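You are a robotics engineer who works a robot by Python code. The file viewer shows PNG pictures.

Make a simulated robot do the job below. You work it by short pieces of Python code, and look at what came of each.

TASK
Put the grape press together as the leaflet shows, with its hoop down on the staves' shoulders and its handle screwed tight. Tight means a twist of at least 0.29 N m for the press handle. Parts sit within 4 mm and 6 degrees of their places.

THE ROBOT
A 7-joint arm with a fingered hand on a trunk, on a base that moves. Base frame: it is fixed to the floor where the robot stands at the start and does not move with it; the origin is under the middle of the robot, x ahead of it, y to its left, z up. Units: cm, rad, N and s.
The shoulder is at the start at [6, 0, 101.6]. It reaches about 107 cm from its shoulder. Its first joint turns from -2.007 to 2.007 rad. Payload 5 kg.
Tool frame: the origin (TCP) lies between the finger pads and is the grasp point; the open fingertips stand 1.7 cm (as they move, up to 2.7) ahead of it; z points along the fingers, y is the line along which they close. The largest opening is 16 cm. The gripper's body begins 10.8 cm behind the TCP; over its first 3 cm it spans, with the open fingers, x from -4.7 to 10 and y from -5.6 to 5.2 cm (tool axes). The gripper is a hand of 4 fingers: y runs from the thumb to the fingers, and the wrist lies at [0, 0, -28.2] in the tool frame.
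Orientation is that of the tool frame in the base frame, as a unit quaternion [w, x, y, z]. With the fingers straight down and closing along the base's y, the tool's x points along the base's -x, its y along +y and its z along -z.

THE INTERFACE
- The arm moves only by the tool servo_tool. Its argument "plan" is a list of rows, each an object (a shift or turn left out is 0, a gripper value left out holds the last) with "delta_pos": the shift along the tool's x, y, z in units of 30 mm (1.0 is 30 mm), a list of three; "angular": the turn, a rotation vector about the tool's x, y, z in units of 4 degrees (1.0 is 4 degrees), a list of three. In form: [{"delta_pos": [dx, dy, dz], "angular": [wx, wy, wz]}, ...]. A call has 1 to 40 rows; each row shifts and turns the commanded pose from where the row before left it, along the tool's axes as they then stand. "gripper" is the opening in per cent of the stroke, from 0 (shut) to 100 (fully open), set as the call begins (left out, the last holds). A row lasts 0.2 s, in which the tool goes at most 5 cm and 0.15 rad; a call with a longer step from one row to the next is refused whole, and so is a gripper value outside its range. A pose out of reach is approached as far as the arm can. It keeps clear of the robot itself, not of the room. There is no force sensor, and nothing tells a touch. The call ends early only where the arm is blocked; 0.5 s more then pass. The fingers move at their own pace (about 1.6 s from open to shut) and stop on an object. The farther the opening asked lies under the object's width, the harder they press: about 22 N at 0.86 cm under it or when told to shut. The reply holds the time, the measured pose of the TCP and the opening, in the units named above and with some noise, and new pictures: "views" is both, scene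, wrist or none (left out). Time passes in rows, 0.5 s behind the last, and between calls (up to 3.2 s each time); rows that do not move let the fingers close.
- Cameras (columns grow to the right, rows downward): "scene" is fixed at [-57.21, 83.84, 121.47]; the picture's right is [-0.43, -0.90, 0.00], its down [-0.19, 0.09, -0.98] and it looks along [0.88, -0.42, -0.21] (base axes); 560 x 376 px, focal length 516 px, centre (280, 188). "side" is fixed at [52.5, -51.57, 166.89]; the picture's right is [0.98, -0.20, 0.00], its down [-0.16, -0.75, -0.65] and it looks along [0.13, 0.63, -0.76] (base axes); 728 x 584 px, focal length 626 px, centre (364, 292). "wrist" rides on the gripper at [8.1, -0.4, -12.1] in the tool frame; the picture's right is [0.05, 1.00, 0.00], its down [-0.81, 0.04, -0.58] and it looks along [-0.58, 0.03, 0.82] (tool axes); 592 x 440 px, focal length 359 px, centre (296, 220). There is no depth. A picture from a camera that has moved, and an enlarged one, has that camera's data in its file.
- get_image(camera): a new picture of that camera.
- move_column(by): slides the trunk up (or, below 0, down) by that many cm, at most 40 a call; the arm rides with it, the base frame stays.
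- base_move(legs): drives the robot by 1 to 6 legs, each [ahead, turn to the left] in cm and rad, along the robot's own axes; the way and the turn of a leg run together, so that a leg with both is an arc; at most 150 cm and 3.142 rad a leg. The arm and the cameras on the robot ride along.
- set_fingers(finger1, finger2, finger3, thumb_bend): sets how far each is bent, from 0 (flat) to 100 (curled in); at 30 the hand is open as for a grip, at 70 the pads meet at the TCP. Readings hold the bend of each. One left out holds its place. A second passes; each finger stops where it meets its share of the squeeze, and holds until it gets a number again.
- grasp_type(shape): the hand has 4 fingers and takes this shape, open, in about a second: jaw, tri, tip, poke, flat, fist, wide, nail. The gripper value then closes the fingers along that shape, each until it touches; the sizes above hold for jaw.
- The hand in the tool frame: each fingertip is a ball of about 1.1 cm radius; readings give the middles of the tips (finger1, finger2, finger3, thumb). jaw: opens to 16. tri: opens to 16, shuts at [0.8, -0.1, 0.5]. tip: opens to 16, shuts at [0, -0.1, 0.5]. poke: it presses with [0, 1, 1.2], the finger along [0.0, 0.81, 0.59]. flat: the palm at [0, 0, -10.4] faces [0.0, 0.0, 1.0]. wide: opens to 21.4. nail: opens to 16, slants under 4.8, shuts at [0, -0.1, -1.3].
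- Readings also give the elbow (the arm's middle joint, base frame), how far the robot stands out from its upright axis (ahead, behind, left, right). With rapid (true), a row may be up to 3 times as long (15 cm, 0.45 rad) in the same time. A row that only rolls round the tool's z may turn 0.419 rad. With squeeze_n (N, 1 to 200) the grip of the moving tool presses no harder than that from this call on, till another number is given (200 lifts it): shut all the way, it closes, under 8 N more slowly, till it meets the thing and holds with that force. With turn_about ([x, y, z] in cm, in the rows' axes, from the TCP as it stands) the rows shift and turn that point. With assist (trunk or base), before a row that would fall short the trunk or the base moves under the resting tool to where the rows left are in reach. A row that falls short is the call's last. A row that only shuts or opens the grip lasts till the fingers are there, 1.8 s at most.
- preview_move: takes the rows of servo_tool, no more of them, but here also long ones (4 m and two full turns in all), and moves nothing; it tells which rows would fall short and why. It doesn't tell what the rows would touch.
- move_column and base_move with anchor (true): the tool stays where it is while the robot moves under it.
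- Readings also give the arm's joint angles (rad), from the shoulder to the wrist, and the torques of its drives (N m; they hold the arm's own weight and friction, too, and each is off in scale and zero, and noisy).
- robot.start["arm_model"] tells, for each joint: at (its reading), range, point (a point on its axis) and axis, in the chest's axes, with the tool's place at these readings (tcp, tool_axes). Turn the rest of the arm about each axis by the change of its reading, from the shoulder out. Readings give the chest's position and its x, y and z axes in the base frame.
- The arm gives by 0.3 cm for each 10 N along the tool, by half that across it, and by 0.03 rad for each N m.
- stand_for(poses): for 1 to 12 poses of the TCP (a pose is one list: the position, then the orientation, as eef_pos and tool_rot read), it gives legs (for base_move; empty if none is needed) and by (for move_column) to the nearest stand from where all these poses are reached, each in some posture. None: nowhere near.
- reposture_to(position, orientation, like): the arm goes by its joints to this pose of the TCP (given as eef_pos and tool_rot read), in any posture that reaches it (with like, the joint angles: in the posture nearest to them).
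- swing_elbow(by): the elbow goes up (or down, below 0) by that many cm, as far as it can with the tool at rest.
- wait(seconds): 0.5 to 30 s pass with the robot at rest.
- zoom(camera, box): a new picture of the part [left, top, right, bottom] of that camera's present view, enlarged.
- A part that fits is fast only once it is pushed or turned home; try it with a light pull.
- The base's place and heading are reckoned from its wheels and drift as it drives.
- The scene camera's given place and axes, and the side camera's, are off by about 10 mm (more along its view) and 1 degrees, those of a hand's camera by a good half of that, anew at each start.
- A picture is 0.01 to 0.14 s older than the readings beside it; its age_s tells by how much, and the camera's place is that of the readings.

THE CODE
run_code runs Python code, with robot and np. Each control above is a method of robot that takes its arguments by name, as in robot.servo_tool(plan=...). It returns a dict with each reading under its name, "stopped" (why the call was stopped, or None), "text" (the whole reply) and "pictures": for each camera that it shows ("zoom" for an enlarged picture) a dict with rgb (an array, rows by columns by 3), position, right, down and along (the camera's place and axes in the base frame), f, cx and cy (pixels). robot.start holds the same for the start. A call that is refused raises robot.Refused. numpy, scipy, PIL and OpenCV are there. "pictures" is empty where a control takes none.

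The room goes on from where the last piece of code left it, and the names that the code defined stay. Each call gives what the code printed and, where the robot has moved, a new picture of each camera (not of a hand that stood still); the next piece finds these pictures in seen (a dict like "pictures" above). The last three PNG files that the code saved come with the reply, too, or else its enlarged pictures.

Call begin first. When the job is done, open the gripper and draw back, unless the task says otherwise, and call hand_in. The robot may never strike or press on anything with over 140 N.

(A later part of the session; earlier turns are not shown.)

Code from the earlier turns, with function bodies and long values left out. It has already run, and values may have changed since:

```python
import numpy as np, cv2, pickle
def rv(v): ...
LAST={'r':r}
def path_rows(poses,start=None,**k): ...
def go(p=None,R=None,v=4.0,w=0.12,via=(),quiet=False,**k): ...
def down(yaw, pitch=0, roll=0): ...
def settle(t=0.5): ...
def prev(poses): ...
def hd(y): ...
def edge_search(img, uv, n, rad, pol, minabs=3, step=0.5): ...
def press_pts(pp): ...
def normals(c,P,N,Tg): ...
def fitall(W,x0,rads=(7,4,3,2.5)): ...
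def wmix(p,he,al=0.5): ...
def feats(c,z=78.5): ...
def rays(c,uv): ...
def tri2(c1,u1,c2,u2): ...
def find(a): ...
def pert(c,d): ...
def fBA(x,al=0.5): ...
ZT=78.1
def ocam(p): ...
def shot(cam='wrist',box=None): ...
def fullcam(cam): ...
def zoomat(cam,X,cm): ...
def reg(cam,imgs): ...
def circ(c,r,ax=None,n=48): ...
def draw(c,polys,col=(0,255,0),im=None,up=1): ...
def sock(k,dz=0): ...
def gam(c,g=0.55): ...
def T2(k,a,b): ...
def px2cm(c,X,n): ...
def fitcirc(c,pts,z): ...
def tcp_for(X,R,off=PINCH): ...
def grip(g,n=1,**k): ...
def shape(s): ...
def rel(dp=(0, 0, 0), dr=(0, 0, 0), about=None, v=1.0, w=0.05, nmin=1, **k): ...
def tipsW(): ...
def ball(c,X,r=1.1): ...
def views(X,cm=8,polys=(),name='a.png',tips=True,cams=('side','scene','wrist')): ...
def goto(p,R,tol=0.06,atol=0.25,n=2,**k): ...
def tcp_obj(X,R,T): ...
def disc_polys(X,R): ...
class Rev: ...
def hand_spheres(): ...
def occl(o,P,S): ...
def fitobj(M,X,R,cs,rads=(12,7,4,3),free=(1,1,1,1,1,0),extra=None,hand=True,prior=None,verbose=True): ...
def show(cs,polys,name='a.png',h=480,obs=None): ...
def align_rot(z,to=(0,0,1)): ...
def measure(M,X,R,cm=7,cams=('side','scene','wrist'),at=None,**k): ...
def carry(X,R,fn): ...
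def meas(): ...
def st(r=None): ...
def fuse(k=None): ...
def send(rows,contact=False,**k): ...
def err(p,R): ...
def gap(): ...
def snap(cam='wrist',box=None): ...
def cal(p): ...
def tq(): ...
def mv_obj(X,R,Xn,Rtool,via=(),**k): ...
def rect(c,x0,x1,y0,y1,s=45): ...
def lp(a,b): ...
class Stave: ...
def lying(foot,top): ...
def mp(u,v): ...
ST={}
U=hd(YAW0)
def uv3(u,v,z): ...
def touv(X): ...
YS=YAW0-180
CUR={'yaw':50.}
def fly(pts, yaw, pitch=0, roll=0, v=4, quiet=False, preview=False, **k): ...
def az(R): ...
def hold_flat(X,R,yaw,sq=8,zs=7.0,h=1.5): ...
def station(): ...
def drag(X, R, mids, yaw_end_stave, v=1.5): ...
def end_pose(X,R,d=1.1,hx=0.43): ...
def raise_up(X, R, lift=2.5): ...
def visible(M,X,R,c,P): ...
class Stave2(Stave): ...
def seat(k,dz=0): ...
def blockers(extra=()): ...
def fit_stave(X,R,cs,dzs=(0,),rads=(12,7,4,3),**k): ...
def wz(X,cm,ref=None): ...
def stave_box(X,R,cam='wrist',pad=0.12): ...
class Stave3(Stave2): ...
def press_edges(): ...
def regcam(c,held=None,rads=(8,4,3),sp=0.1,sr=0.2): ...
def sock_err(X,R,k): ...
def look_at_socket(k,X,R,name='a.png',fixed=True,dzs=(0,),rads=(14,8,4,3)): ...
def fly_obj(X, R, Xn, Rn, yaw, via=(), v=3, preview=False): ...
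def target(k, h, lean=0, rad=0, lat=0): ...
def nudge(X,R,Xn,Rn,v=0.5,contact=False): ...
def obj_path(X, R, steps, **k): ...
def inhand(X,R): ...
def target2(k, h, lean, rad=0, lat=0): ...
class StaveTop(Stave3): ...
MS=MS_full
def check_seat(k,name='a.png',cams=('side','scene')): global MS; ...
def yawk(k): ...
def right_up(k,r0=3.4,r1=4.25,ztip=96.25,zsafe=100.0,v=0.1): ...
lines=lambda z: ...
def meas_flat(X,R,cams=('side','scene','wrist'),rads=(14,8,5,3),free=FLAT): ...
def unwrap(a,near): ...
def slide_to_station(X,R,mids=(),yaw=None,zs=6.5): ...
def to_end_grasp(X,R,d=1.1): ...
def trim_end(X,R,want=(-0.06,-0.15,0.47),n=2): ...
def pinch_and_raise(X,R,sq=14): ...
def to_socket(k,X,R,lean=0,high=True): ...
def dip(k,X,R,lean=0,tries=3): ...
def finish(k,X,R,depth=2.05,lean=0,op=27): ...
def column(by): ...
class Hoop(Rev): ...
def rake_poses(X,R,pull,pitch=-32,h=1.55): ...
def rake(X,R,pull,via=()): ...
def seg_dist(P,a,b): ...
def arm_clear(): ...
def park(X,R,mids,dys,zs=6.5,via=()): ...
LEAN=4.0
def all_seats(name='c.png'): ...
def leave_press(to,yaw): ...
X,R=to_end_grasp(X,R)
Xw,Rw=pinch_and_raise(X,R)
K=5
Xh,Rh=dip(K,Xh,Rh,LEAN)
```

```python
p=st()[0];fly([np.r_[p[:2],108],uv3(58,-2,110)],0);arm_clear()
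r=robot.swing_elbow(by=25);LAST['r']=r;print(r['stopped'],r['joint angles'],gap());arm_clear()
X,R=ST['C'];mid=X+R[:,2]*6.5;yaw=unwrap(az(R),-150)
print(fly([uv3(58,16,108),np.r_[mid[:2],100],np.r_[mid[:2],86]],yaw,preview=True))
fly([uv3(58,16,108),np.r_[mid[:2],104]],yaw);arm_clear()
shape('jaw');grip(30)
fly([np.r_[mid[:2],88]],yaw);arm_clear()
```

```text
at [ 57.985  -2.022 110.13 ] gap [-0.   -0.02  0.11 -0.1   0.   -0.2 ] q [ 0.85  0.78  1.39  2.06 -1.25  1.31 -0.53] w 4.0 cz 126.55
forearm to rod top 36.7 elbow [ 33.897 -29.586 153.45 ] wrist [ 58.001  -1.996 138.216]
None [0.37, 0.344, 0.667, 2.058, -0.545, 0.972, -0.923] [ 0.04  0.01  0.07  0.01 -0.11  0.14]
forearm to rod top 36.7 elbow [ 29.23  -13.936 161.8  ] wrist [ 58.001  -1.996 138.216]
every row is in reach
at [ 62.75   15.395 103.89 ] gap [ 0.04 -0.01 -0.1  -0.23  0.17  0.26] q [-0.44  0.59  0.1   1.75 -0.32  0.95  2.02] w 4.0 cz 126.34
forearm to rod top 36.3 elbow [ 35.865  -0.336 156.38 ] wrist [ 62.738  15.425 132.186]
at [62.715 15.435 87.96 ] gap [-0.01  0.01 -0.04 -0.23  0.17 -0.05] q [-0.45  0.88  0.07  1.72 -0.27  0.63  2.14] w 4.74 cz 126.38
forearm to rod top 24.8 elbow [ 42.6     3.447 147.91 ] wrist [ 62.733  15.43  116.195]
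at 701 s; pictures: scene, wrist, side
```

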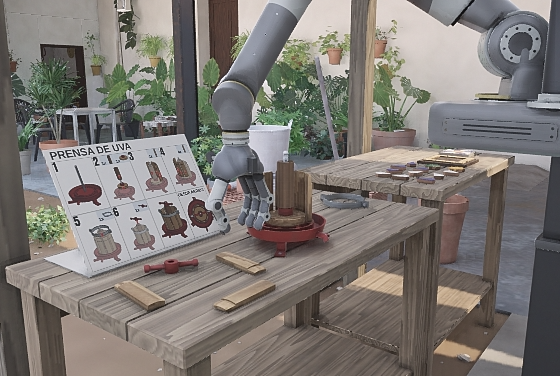

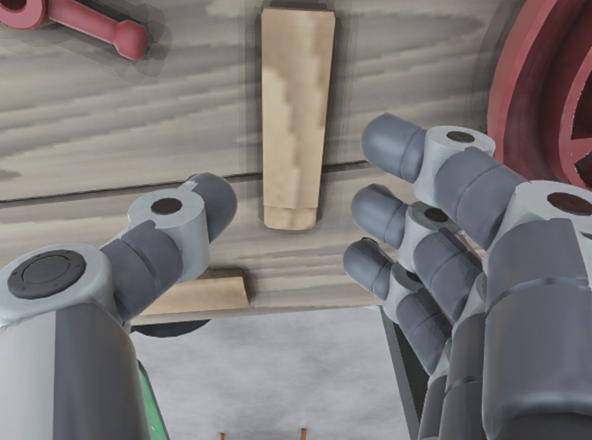

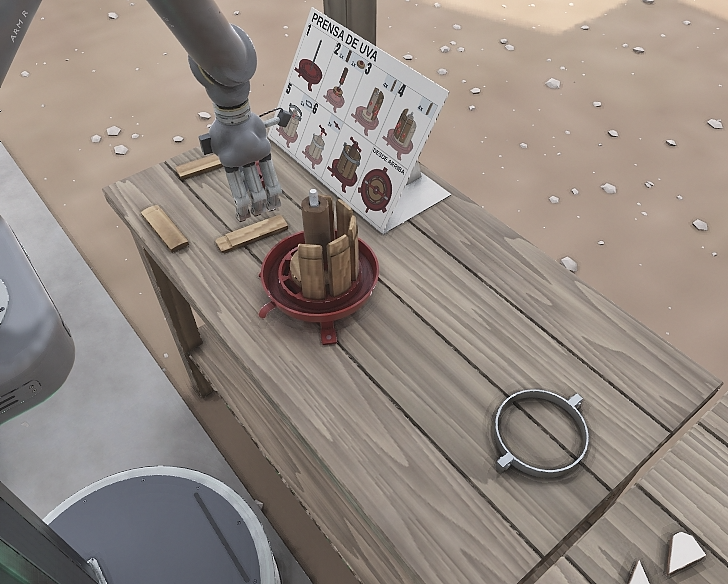

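```python
def stationL(v=14.5,a=-168.):
    m=uv3(47.3,v,ZT);return lying(m-hd(a)*7.15,m+hd(a)*7.15)
X,R,cs=meas_flat(X,R,('side','scene','wrist'))
w=hold_flat(X,R,unwrap(az(R),yaw),zs=6.5);assert 2.9<w<3.7
Xs,Rs=stationL();ms=Xs+Rs[:,2]*7.15
X,R=drag(X,R,[ms+U*5],unwrap(az(Rs)-az(R),0),v=1.5)
X,R,cs=meas_flat(X,R,('side','scene','wrist'))
show([zoomat(c,uv3(44.6,16,78.1),6) for c in('side','scene','wrist')],[np.array([uv3(44.6,8,77.8),uv3(44.6,24,77.8)]),np.array([uv3(44.95,8,78.1),uv3(44.95,24,78.1)])]+MS.polys(X,R))
```

```text
flat [62.043 15.564 78.1  ] -162.67 (309, [(197, 0.13), (197, 1.18), (83, 0.65)])
held 3.31 [ 2.67  2.72  2.71 -2.88] [ 0.04  0.09 -0.08 -0.2  -0.13  0.04]
at [52.878 14.066 80.09 ] gap [ 0.06 -0.18  0.03 -0.34 -0.14  0.18] q [-0.62  0.96 -0.02  1.93 -0.15  0.32  2.39] w 3.34 cz 126.59
flat [52.382 14.315 78.1  ] -167.11 (210, [(143, 0.25), (110, 1.35), (104, 1.25)])
at 708 s; pictures: scene, wrist, side, a.png
```

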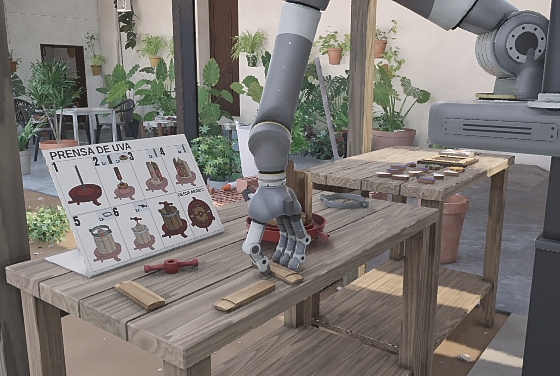

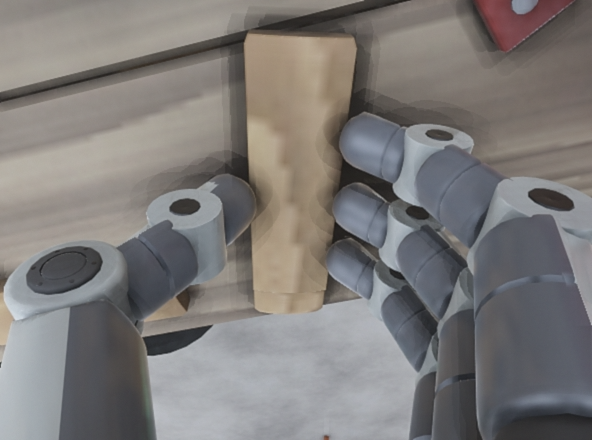

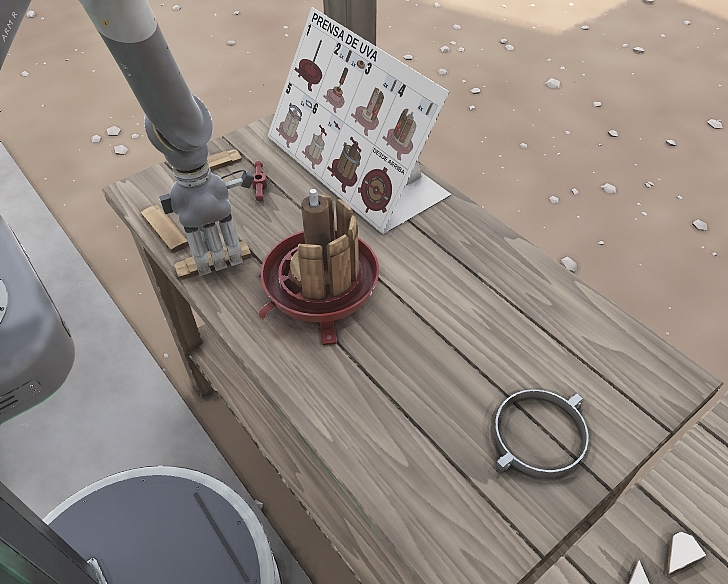

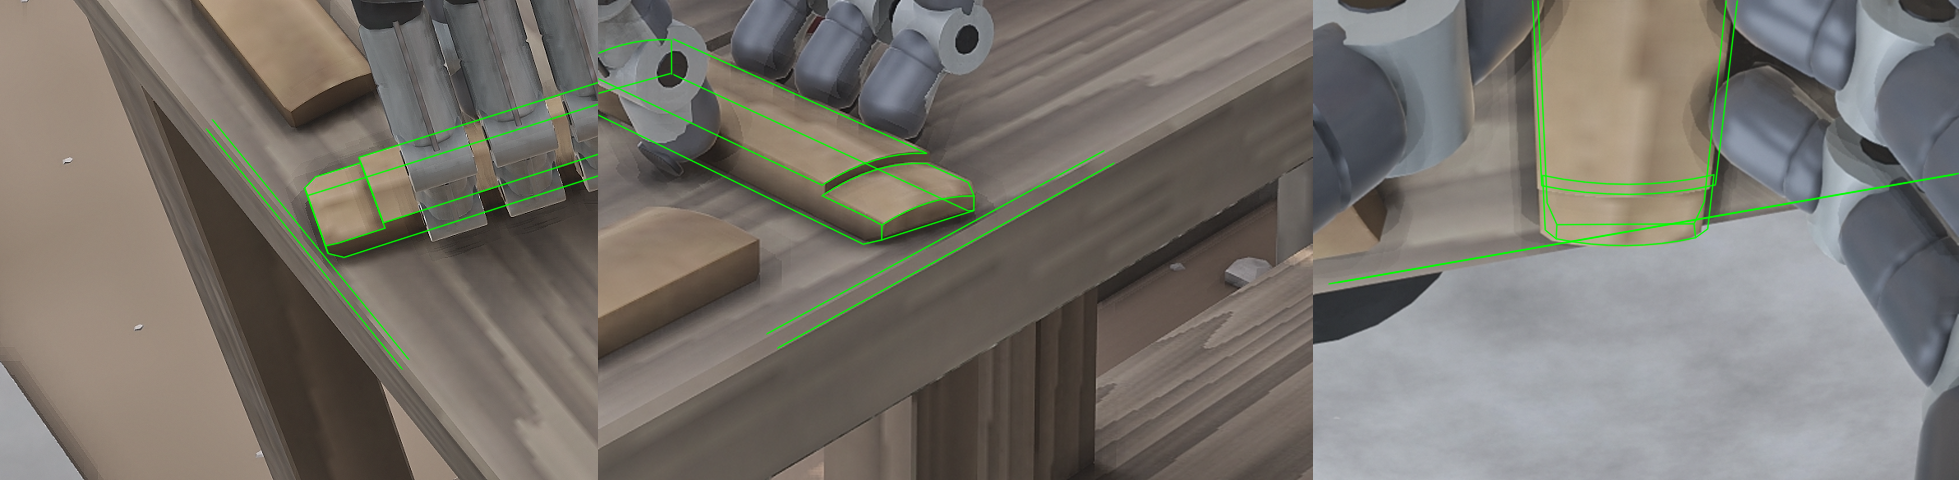

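```python
def top_pinch_pose(X,R,d=1.1,hx=0.42):
    Rg=down(unwrap(az(R),-160),0,-2.3);return tcp_for(X+R@[hx,0,MS.L-d],Rg,np.array([0,-0.15,0.47])),Rg
def to_top_pinch(X,R):
    shape('tip');grip(31)
    X,R,cs=meas_flat(X,R,('side','scene'),free=(1,1,1,1,0,0))
    pg,Rg=top_pinch_pose(X,R);fly([pg+[0,0,3]],unwrap(az(R),-160),0,-2.3,v=2)
    cw=stave_box(X,R);Xw,Rw=fit_stave(X,R,[cw],rads=(25,14,8,4,3),dzs=(-.2,0,.2));print('3cm up',inhand(Xw,Rw)[0],fit_stave.q)
    go(pg,Rg,v=0.6,contact=True)
    cw=stave_box(X,R);Xw,Rw=fit_stave(X,R,[cw],rads=(25,14,8,4,3),dzs=(-.2,0,.2));print('down',inhand(Xw,Rw)[0],fit_stave.q)
    print((tipsW()-X)@R);views(X+R[:,2]*13,3,MS.polys(X,R),'b.png');return X,R
X,R=drag(X,R,[ms],unwrap(az(Rs)-az(R),0),v=1.0)
grip(30,contact=True);rel([0,0,5],v=1.5)
X,R=to_top_pinch(X,R)
```

```text
at [47.925 14.37  80.15 ] gap [ 0.12 -0.01  0.09  0.12 -0.11  0.03] q [-0.69  0.93 -0.03  2.06 -0.07  0.21  2.46] w 3.33 cz 126.59
flat [47.218 14.413 78.157] -168.58 (270, [(141, 0.26), (207, 0.54)])
at [41.417 15.894 82.02 ] gap [ 0.03  0.   -0.03  0.01 -0.1   0.25] q [-0.83  0.85 -0.03  2.2  -0.03  0.15  2.57] w 4.95 cz 126.52
3cm up [-0.152 -0.459  3.59 ] (84, [(85, 0.11)])
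at [29.62 32.86 79.07] err [-0.02  -0.117  0.017] [ 0.01 -0.11  0.29] q [-0.82  0.93 -0.03  2.16 -0.01  0.1   2.57] w 4.95 cz 126.52
down [-0.153 -0.272  0.64 ] (83, [(84, 0.11)])
[[  2.974 -12.518  10.165]
 [  0.489  -3.7    13.165]
 [  2.942 -12.469  16.145]
 [  0.397   3.572  13.225]]
at 721 s; pictures: scene, wrist, side, b.png
```

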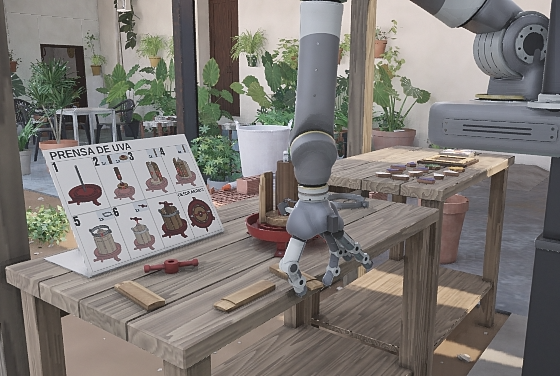

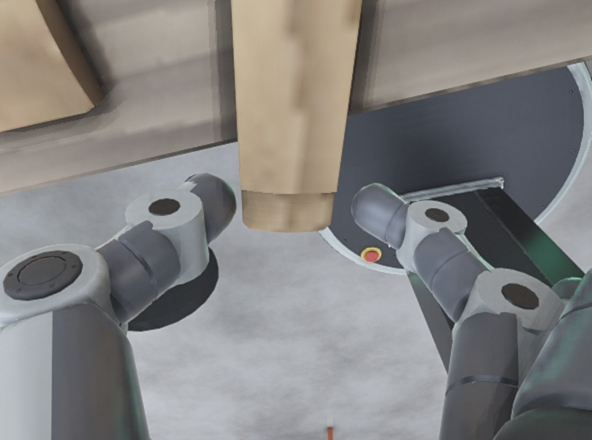

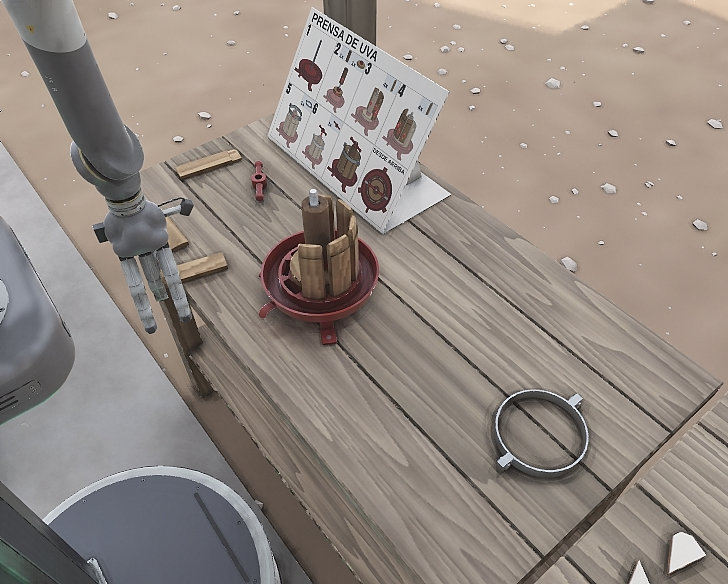

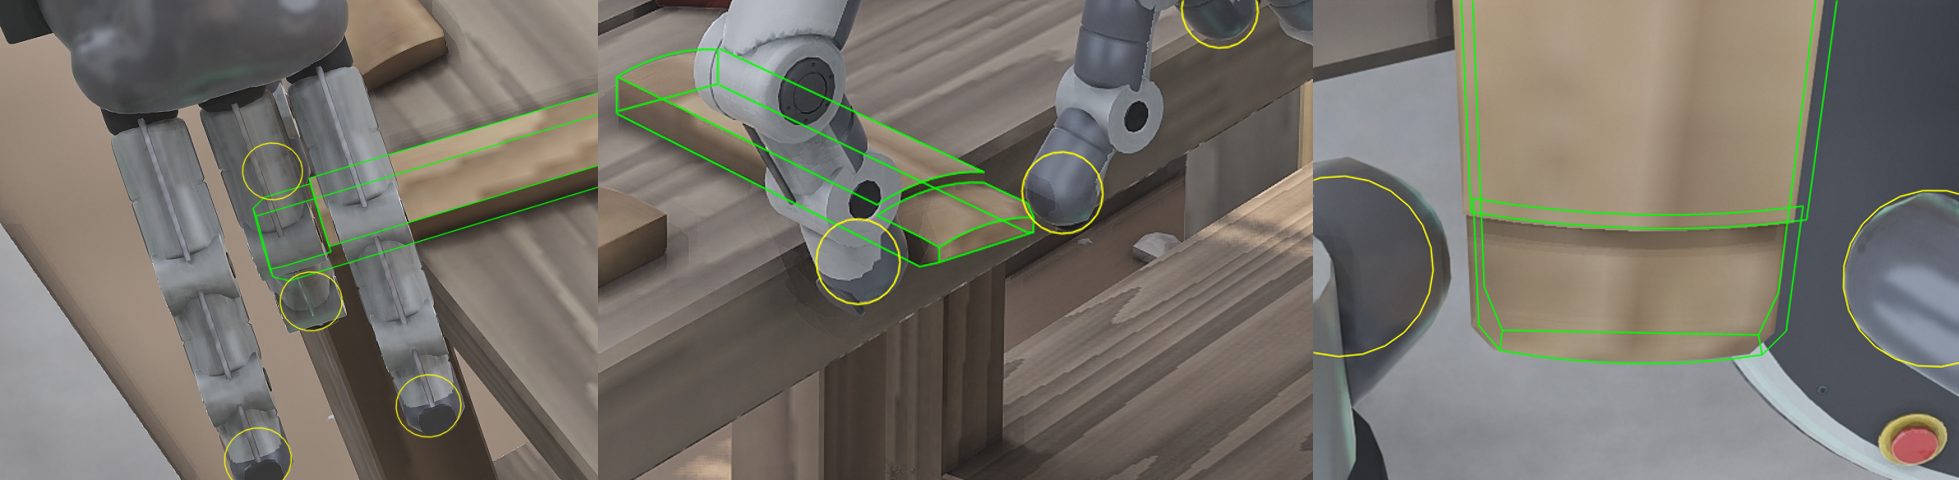

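```python
rel(st()[1]@np.array([-0.06,-0.1,0.04]),contact=True)
r=grip(0,squeeze_n=10,contact=True);r=settle(1.0);print('pinch',r['width'],r['fingertips'][1],r['fingertips'][3]);assert 3.15<r['width']<3.7
ARC={}
def arc_init(X,R):
    p,Rt=st();ARC.update(X=X,R=R,Rt=Rt,p0=p,pin=X+R@[0.42,0,MS.L-1.1],ax=-hd(az(R)+90),th=0)
def arc_to(th,comp=0.0,step=5):
    poses=[]
    for t in np.linspace(ARC['th'],th,int(np.ceil(abs(th-ARC['th'])/step))+1)[1:]:
        Q=rv(ARC['ax']*np.radians(t));d=Q@(ARC['pin']-ARC['X'])
        poses.append((ARC['p0']+ARC['X']+d*(1-comp/13.2)-ARC['pin'],ARC['Rt']))
    send(path_rows(poses,v=5,w=.15,ease=False)[0],contact=True);ARC['th']=th;return ARC['X'].copy(),Q@ARC['R']
def meas_held(Xp,Rp,name='b.png'):
    pin=Xp+Rp@[0.42,0,13.2];best=None
    cs=[zoomat('scene',Xp+Rp[:,2]*7,8),zoomat('side',Xp+Rp[:,2]*7,8),zoomat('wrist',Xp+Rp[:,2]*9,8)]
    for da in (0,-4,-8,-13,-18,-24,-30,4):
        Q=rv(ARC['ax']*np.radians(da));X1,R1=fit_stave(pin+Q@(Xp-pin),Q@Rp,cs,rads=(14,8,4,3),extra=blockers())
        if best is None or fit_stave.q[0]>best[0][0]: best=(fit_stave.q,X1,R1)
        if da==0 and fit_stave.q[0]>220: break
    q,X1,R1=best;print('angle',np.degrees(np.arcsin(R1[2,2])).round(1),'foot',X1-Xp,'inhand',inhand(X1,R1)[0],LAST['r']['width'],q);show(cs,MS.polys(X1,R1),name);return X1,R1
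arc_init(X,R);Xp,Rp=arc_to(45);X1,R1=meas_held(Xp,Rp)
```

```text
pinch 3.48 [-0.11, 2.62, 0.57] [0.0, -3.12, 0.38]
angle 38.8 foot [0.908 0.035 1.096] inhand [-0.06   0.026  0.35 ] 3.48 (253, [(146, 0.36), (79, 0.48), (110, 0.69)])
at 726 s; pictures: scene, wrist, side, b.png
```

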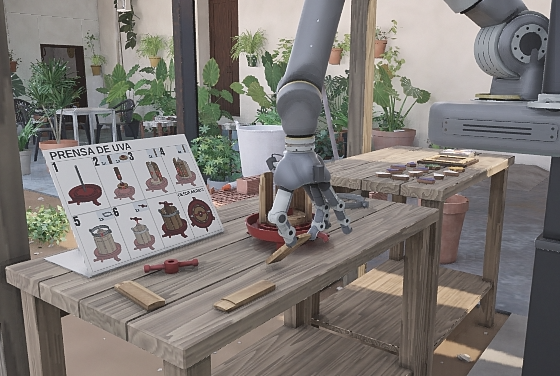

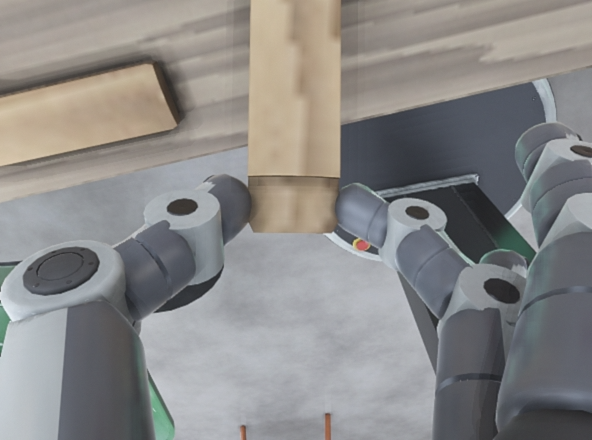

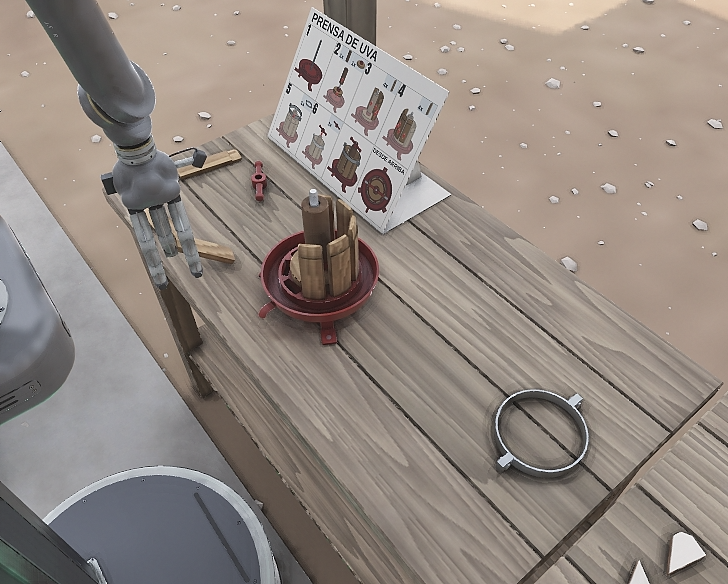

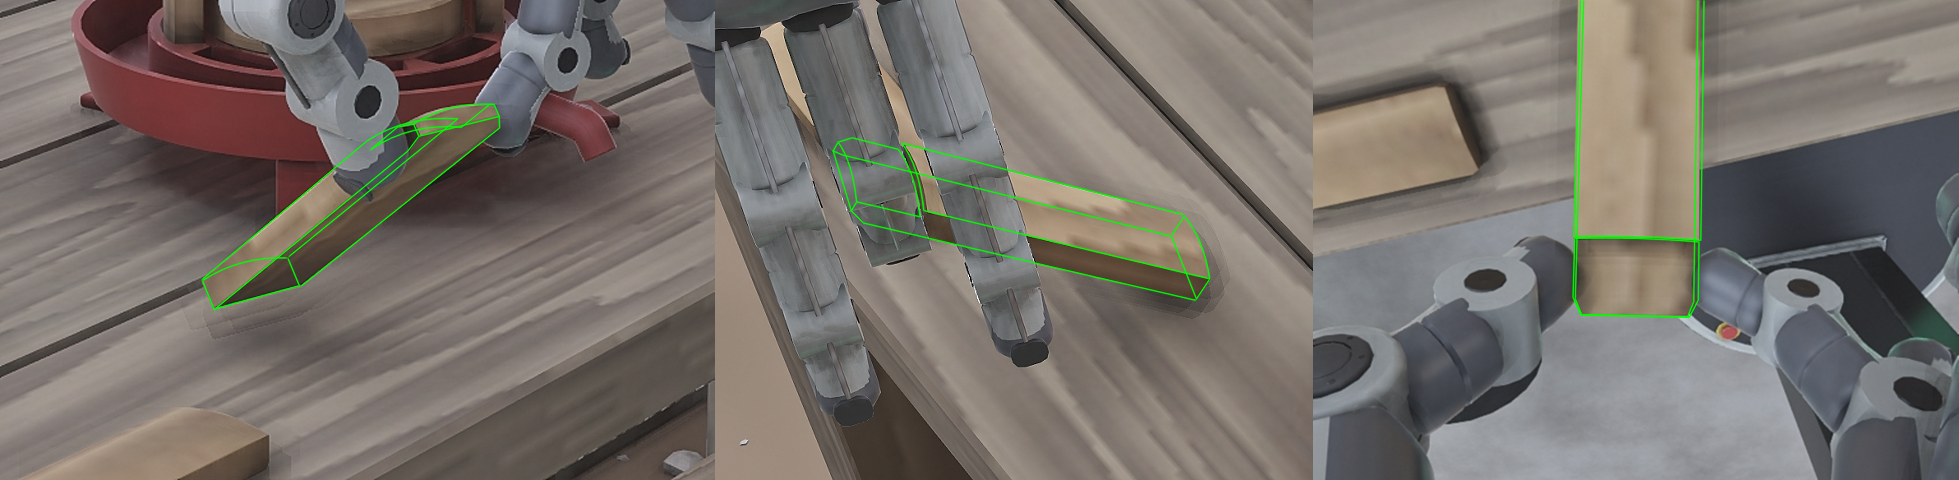

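```python
import inspect
from PIL import Image
for c in ('scene','side','wrist'):
    r=robot.get_image(camera=c);Image.fromarray(r['pictures'][c]['rgb']).save(c+'_o.png')
p,Rt=st();print(touv(p),CUR,LAST['r']['joint angles'],LAST['r']['width'],touv(X1),R1)
print(LAST['r']['text'])
```

```text
[45.358 14.899 88.195] {'yaw': np.float64(-168.57762091732326)} [-0.728, 0.703, -0.019, 2.187, -0.122, 0.328, 2.475] 3.48 [54.929 12.108 79.253] [[ 0.613 -0.197 -0.765]
 [ 0.129  0.98  -0.149]
 [ 0.78  -0.007  0.626]]
t: 726.1
eef_pos: [33.82, 33.7, 88.23]
tool_rot: [0.019, 0.995, 0.102, 0.002]
width: 3.48
shape: tip
bend: [26.0, 62.0, 22.0, 61.0]
fingertips: [[2.96, 9.51, 0.45], [-0.11, 2.62, 0.57], [-3.02, 10.01, 0.32], [0.0, -3.12, 0.38]]
joint angles: [-0.728, 0.703, -0.019, 2.187, -0.122, 0.328, 2.475]
joint torques: [-0.53, -23.93, -0.39, -3.0, 0.15, 0.08, 0.18]
elbow: [27.48, 22.78, 153.45]
joints allow a turn about the tool's z of: [1.92, -6.283]
trunk travel left (down, up): [-87.4, 11.6]
robot x, y, heading: [11.07, -5.93, 0.443]
stands out: [48.2, 30.2, 34.6, 34.5]
chest position: [11.03, -5.61, 126.56]
chest axes: [[0.904, 0.4275, -0.0001], [-0.4275, 0.904, 0.0], [0.0001, 0.0, 1.0]]
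at 726 s; pictures: scene_o.png, side_o.png, wrist_o.png
```

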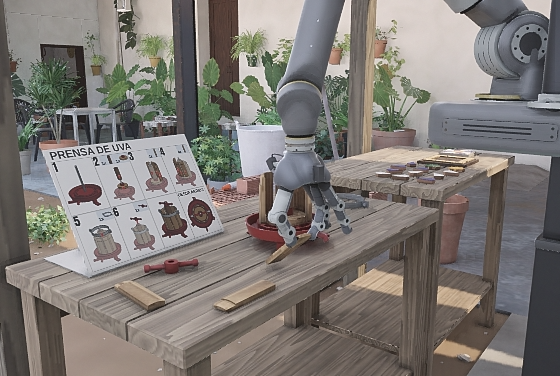

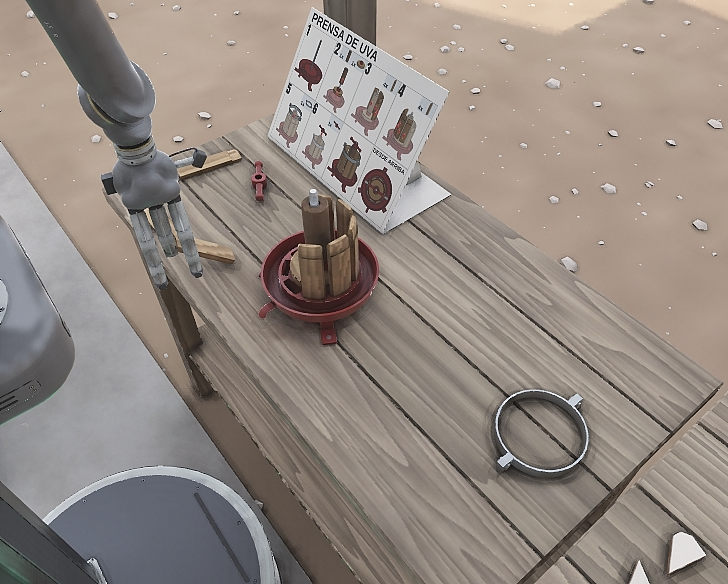

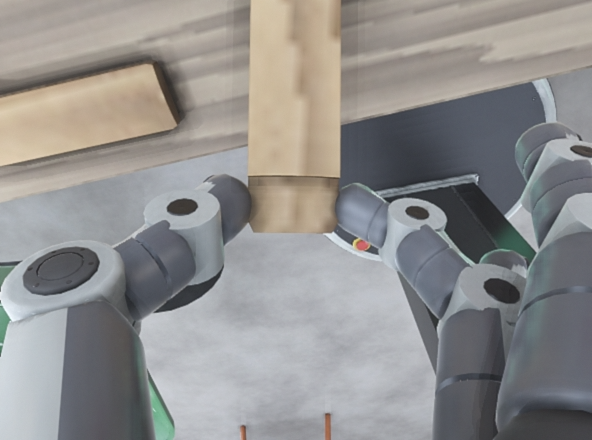

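```python
y=CUR['yaw']
for P in [uv3(56,20,94),uv3(58,18,96),uv3(52,18,92)]:
    ps=[(uv3(46,15,93),down(y,0,-2.3)),(P,down(y,0,-2.3))]+[(P,down(y,-a,-2.3)) for a in (10,20,30,40,50,55)]
    r=prev(ps);print(r['text'][:400]);print()
print(robot.start['arm_model'])
```

```text
would fall short: row 7, 8 (row 7: the arm would meet the robot's body; short by 0.0 cm and 0.07 rad; another posture of the arm reaches the last pose; with assist the robot looks for a place from which the rows are in reach)
fingertips at the last pose, as now bent (base frame): [[44.4, 34.3, 96.4], [41.7, 40.7, 93.7], [41.0, 33.1, 91.6], [40.6, 46.2, 93.7]]

would fall short: row 8 (row 8: the arm would meet the robot's body; short by 0.0 cm and 0.105 rad; another posture of the arm reaches the last pose; with assist the robot looks for a place from which the rows are in reach)
fingertips at the last pose, as now bent (base frame): [[47.1, 33.4, 98.4], [44.4, 39.9, 95.7], [43.7, 32.2, 93.6], [43.3, 45.4, 95.7]]

would fall short: row 7, 8 (row 7: the arm would meet the robot's body; short by 0.0 cm and 0.157 rad; another posture of the arm reaches the last pose; with assist the robot looks for a place from which the rows are in reach)
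fingertips at the last pose, as now bent (base frame): [[41.8, 30.7, 94.4], [39.0, 37.1, 91.7], [38.3, 29.5, 89.6], [37.9, 42.6, 91.7]]

{'at': [0.63547, 0.1871, 0.03944, 1.72683, -0.42586, 1.45543, -2.58448], 'range': [[-1.95477, 1.95477], [-0.31416, 2.70526], [-2.56563, 2.56563], [0.03491, 2.56563], [-2.86234, 2.86234], [-2.86234, 2.86234], [-3.00197, 3.00197]], 'point': [[6.0, 0.0, -9.99], [6.0, 0.0, 0.01], [7.73, -1.28, 11.41], [15.0, -6.44, 37.29], [25.9, -13.85, 36.78], [46.76, -27.94, 27.79], [46.77, -27.94, 20.79]], 'axis': [[0.0, 0.0, -1.0], [0.5936, 0.8048, 0.0], [0.1496, -0.1103, 0.9826], [0.562, 0.8271, 0.0073], [0.7804, -0.5273, -0.3362], [0.7354, 0.4582, -0.4992], [0.0008, 0.0007, -1.0]], 'slides': [False, False, False, False, False, False, False], 'tcp': [46.79, -27.92, -0.38], 'tool_axes': [[-1.0, 0.0001, -0.0008], [0.0001, 1.0, 0.0007], [0.0008, 0.0007, -1.0]]}
at 726 s; pictures: scene, wrist, side
```

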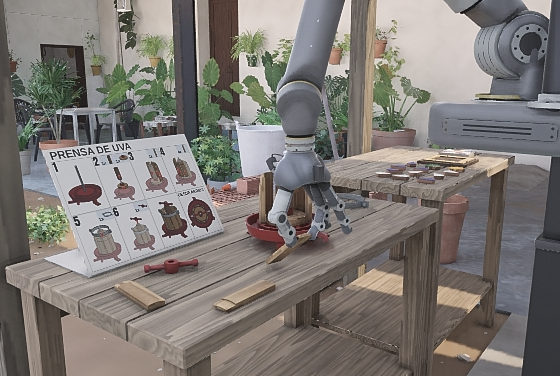

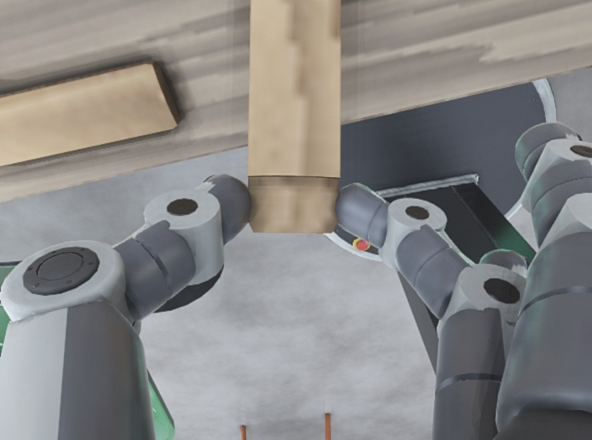

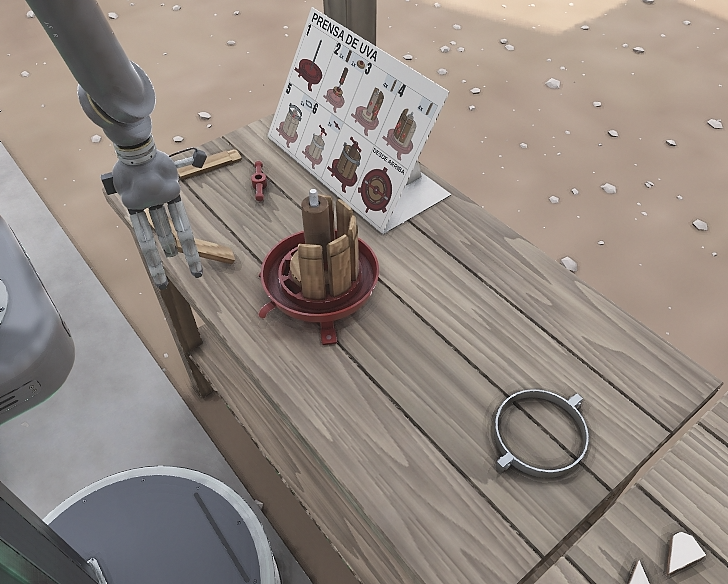

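```python
for P,y2 in [(uv3(62,20,94),y),(uv3(65,22,94),y),(uv3(62,20,92),-153),(uv3(60,22,92),-135),(uv3(58,24,92),-120),(uv3(60,22,92),-190)]:
    ps=[(uv3(46,15,93),down(y,0,-2.3)),(P,down(y2,0,-2.3))]+[(P,down(y2,-a,-2.3)) for a in (10,20,30,40,50,55,60)]
    r=prev(ps);print(touv(P),y2,r['text'].split('\n')[0][:200]);print()
```

```text
[62. 20. 94.] -168.57762091732326 would fall short: row 9 (row 9: the arm would meet the robot's body; short by 0.0 cm and 0.087 rad; another posture of the arm reaches the last pose; with assist the robot looks for a place from which

[65. 22. 94.] -168.57762091732326 every row is in reach

[62. 20. 92.] -153 every row is in reach

[60. 22. 92.] -135 every row is in reach

[58. 24. 92.] -120 every row is in reach

[60. 22. 92.] -190 every row is in reach
at 726 s; pictures: scene, wrist, side
```

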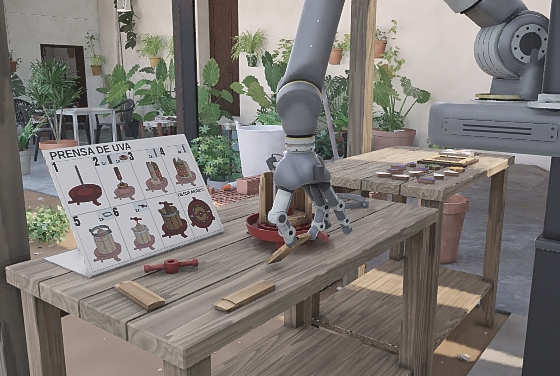

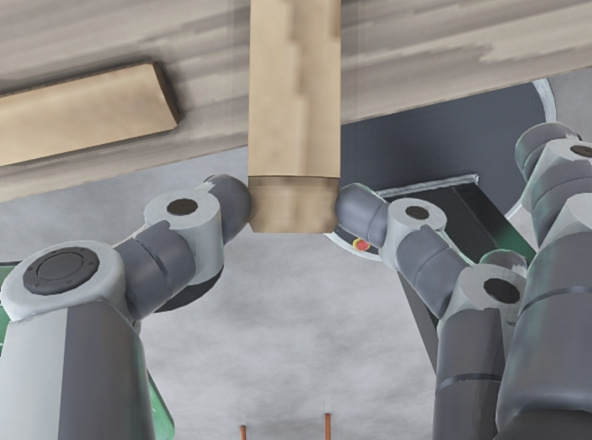

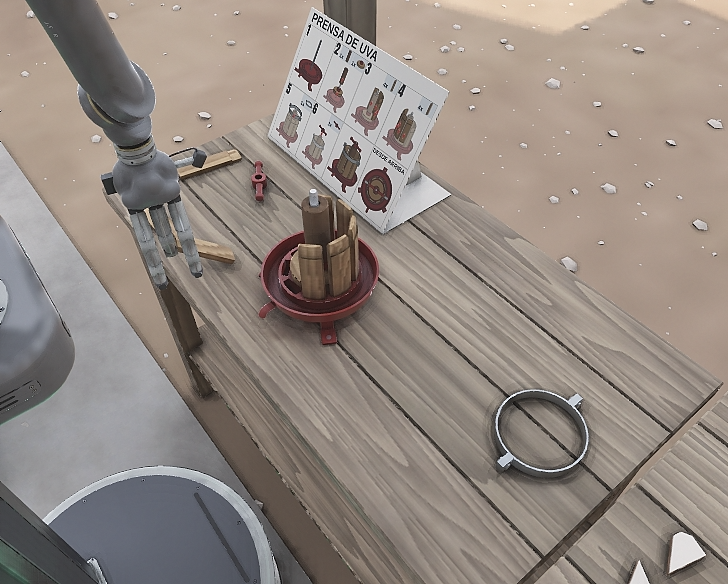

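```python
def tilt_about_pinch(deg,step=4):
    # tips the fingers toward the hanging foot (deg>0) or back (deg<0), about the pinch
    p,Rt=st();ft=np.array(LAST['r']['fingertips']);pin=p+Rt@((ft[1]+ft[3])/2)
    ax=-hd(CUR['yaw']+90)*-1
    a=hd(CUR['yaw']+90)
    test=rv(a*0.1)@Rt[:,2]
    if np.dot(test-Rt[:,2],-hd(CUR['yaw']))<0: a=-a
    rel(dr=a*deg,about=pin,v=5,w=np.radians(step),nmin=3)
def held_angle(Xp,Rp,name='b.png',das=(0,-5,5,-10,10,-16,-24,-32)):
    # the stave may have turned about the pinch line
    p,Rt=st();pin=Xp+Rp@[0.42,0,13.2];best=None
    cs=[zoomat('wrist',Xp+Rp[:,2]*9,8),zoomat('scene',Xp+Rp[:,2]*7,8),zoomat('side',Xp+Rp[:,2]*7,8)]
    for da in das:
        Q=rv(Rp[:,1]*np.radians(da));X1,R1=fit_stave(pin+Q@(Xp-pin),Q@Rp,cs,rads=(14,8,4,3),extra=blockers())
        if best is None or fit_stave.q[0]>best[0][0]: best=(fit_stave.q,X1,R1)
        if da==0 and fit_stave.q[0]>240: break
    q,X1,R1=best;a,b=inhand(X1,R1);print('slope',np.degrees(np.arcsin(R1[2,2])).round(1),'inhand',a,b.round(1),LAST['r']['width'],q)
    if name: show(cs,MS.polys(X1,R1),name)
    return X1,R1
Xp,Rp=carry(X1,R1,lambda:fly([uv3(47,15.5,91),uv3(61,18.5,92)],-153,0,-2.3,v=1.5))
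tilt_about_pinch(25);settle()
print(np.degrees(np.arcsin(-st()[1][2,2])))
X1,R1=held_angle(Xp,Rp)
```

```text
at [61.129 18.467 91.9  ] gap [ 0.11  0.03 -0.09 -0.14 -0.07 -0.13] q [-0.55  0.81  0.06  1.73 -0.32  0.73  2.05] w 3.48 cz 126.51
64.91223596101977
slope 40.9 inhand [-0.185 -0.039  0.442] [ 3.5 24.1  0.6] 3.39 (239, [(170, 0.43), (142, 0.69), (44, 0.24)])
at 732 s; pictures: scene, wrist, side, b.png
```

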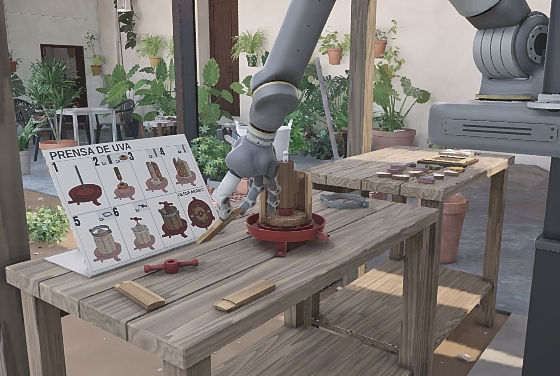

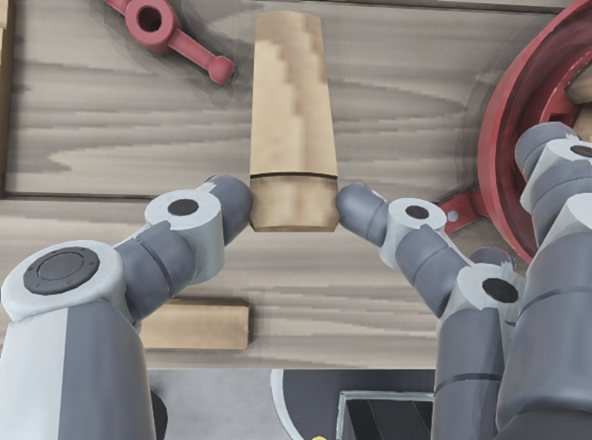

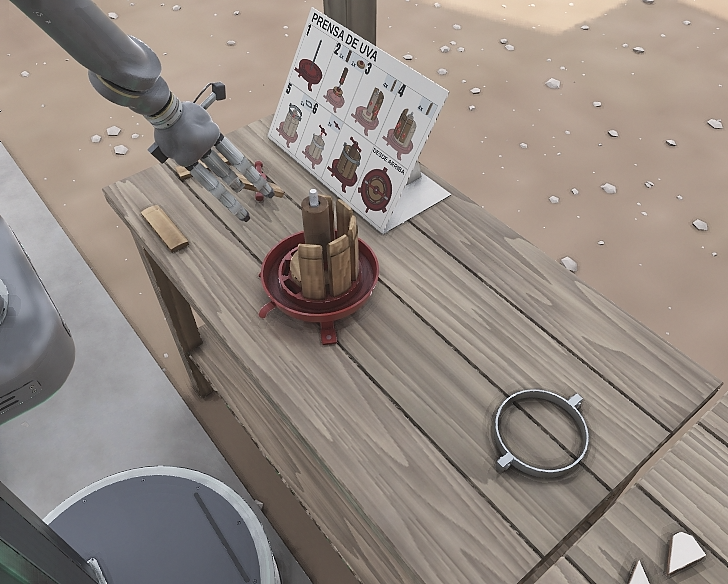

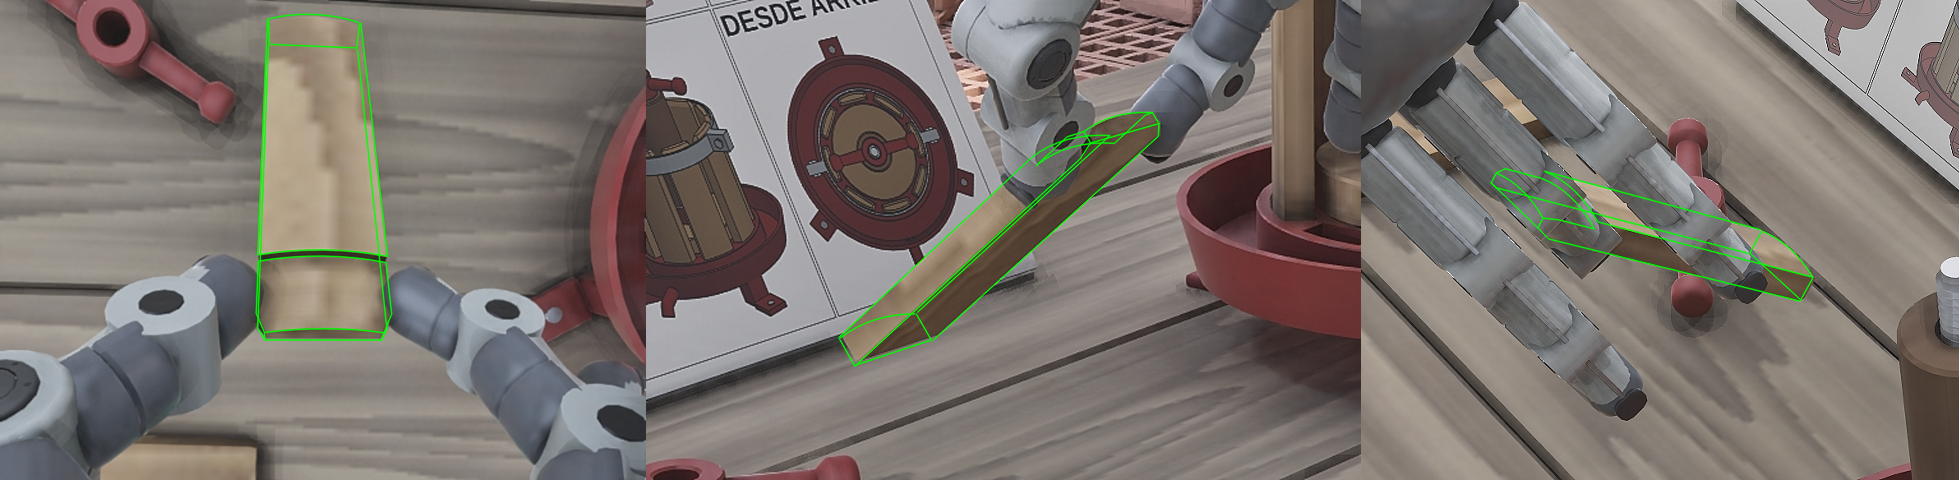

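```python
tilt_about_pinch(20);settle()
X1,R1=held_angle(X1,R1)
```

```text
slope 38.9 inhand [-0.16   0.006  0.299] [3.  6.1 0.2] 3.39 (236, [(142, 0.61), (126, 0.51), (53, 0.16)])
at 735 s; pictures: scene, wrist, side, b.png
```

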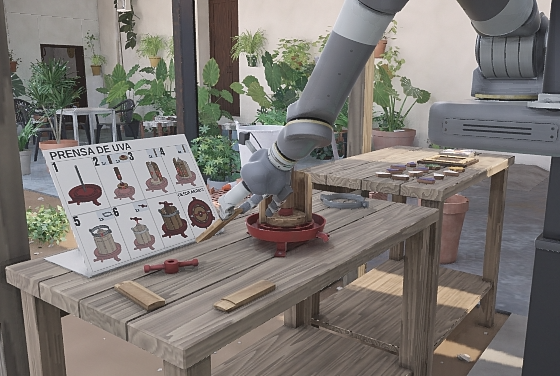

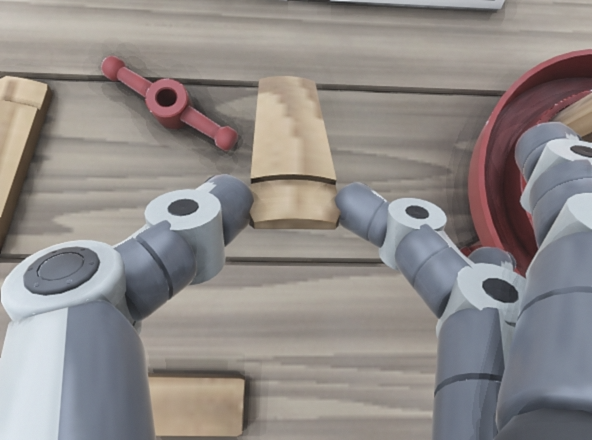

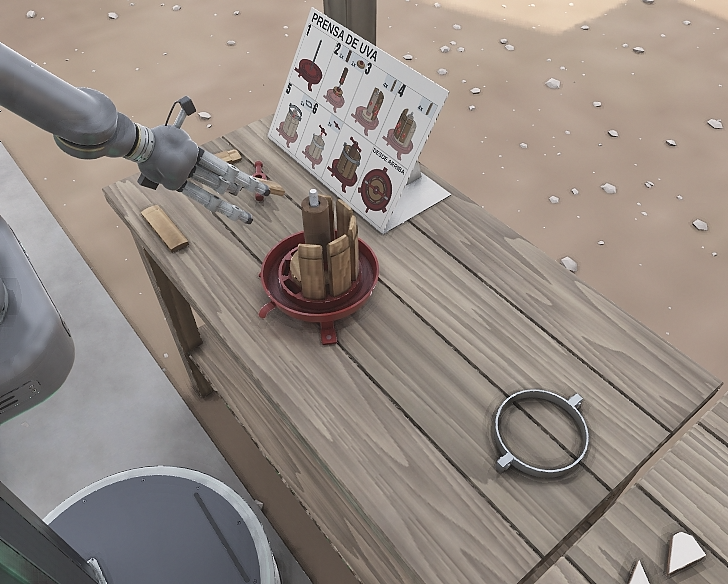

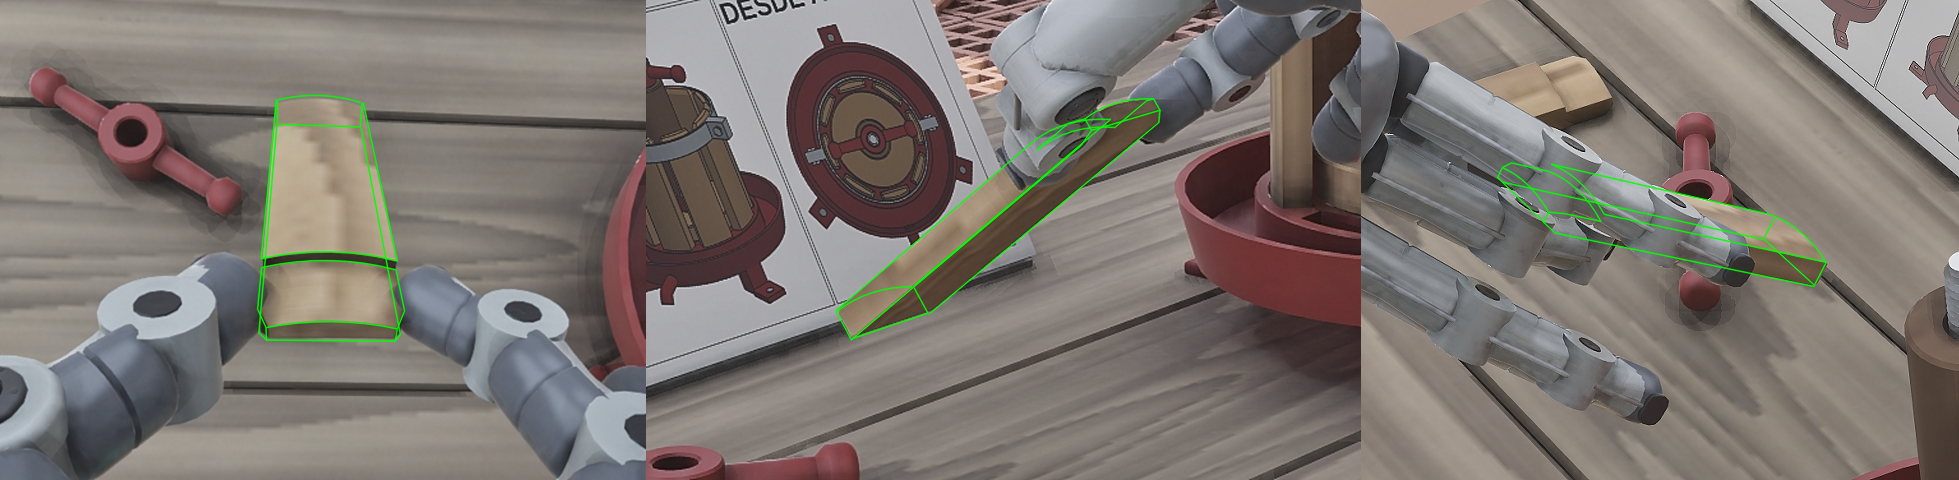

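```python
def upright_again(X,R,z=96.5):
    grip(0,squeeze_n=14);settle(0.5)
    p=st()[0]
    Xp,Rp=carry(X,R,lambda:fly([np.r_[p[:2],z-1],np.r_[p[:2]-U[:2]*3,z]],CUR['yaw'],0,-2.3,v=1.0))
    settle()
    cw=stave_box(Xp,Rp);Xw,Rw=fit_stave(Xp,Rp,[cw],dzs=(-.3,0,.3),rads=(25,14,8,4,3));a,b=inhand(Xw,Rw);print('up',LAST['r']['width'],a,b.round(1),fit_stave.q)
    show([cw,stave_box(Xw,Rw,'scene')],MS.polys(Xw,Rw),'b.png');return Xw,Rw
tilt_about_pinch(5);settle()
X1,R1=held_angle(X1,R1,name=None,das=(0,-4,4))
Xw,Rw=upright_again(X1,R1)
```

```text
slope 38.6 inhand [-0.154 -0.015  0.255] [ 2.8  1.4 -0. ] 3.39 (232, [(169, 0.72), (120, 0.59), (56, 0.4)])
at [57.463 18.631 96.47 ] gap [-0.19  0.02 -0.03  0.06 -0.02 -0.03] q [-0.82  0.69 -0.25  1.84  0.    0.76  1.81] w 3.41 cz 126.46
up 3.41 [-0.309  0.009  0.521] [2.8 4.1 0. ] (130, [(165, 0.36)])
at 740 s; pictures: scene, wrist, side, b.png
```

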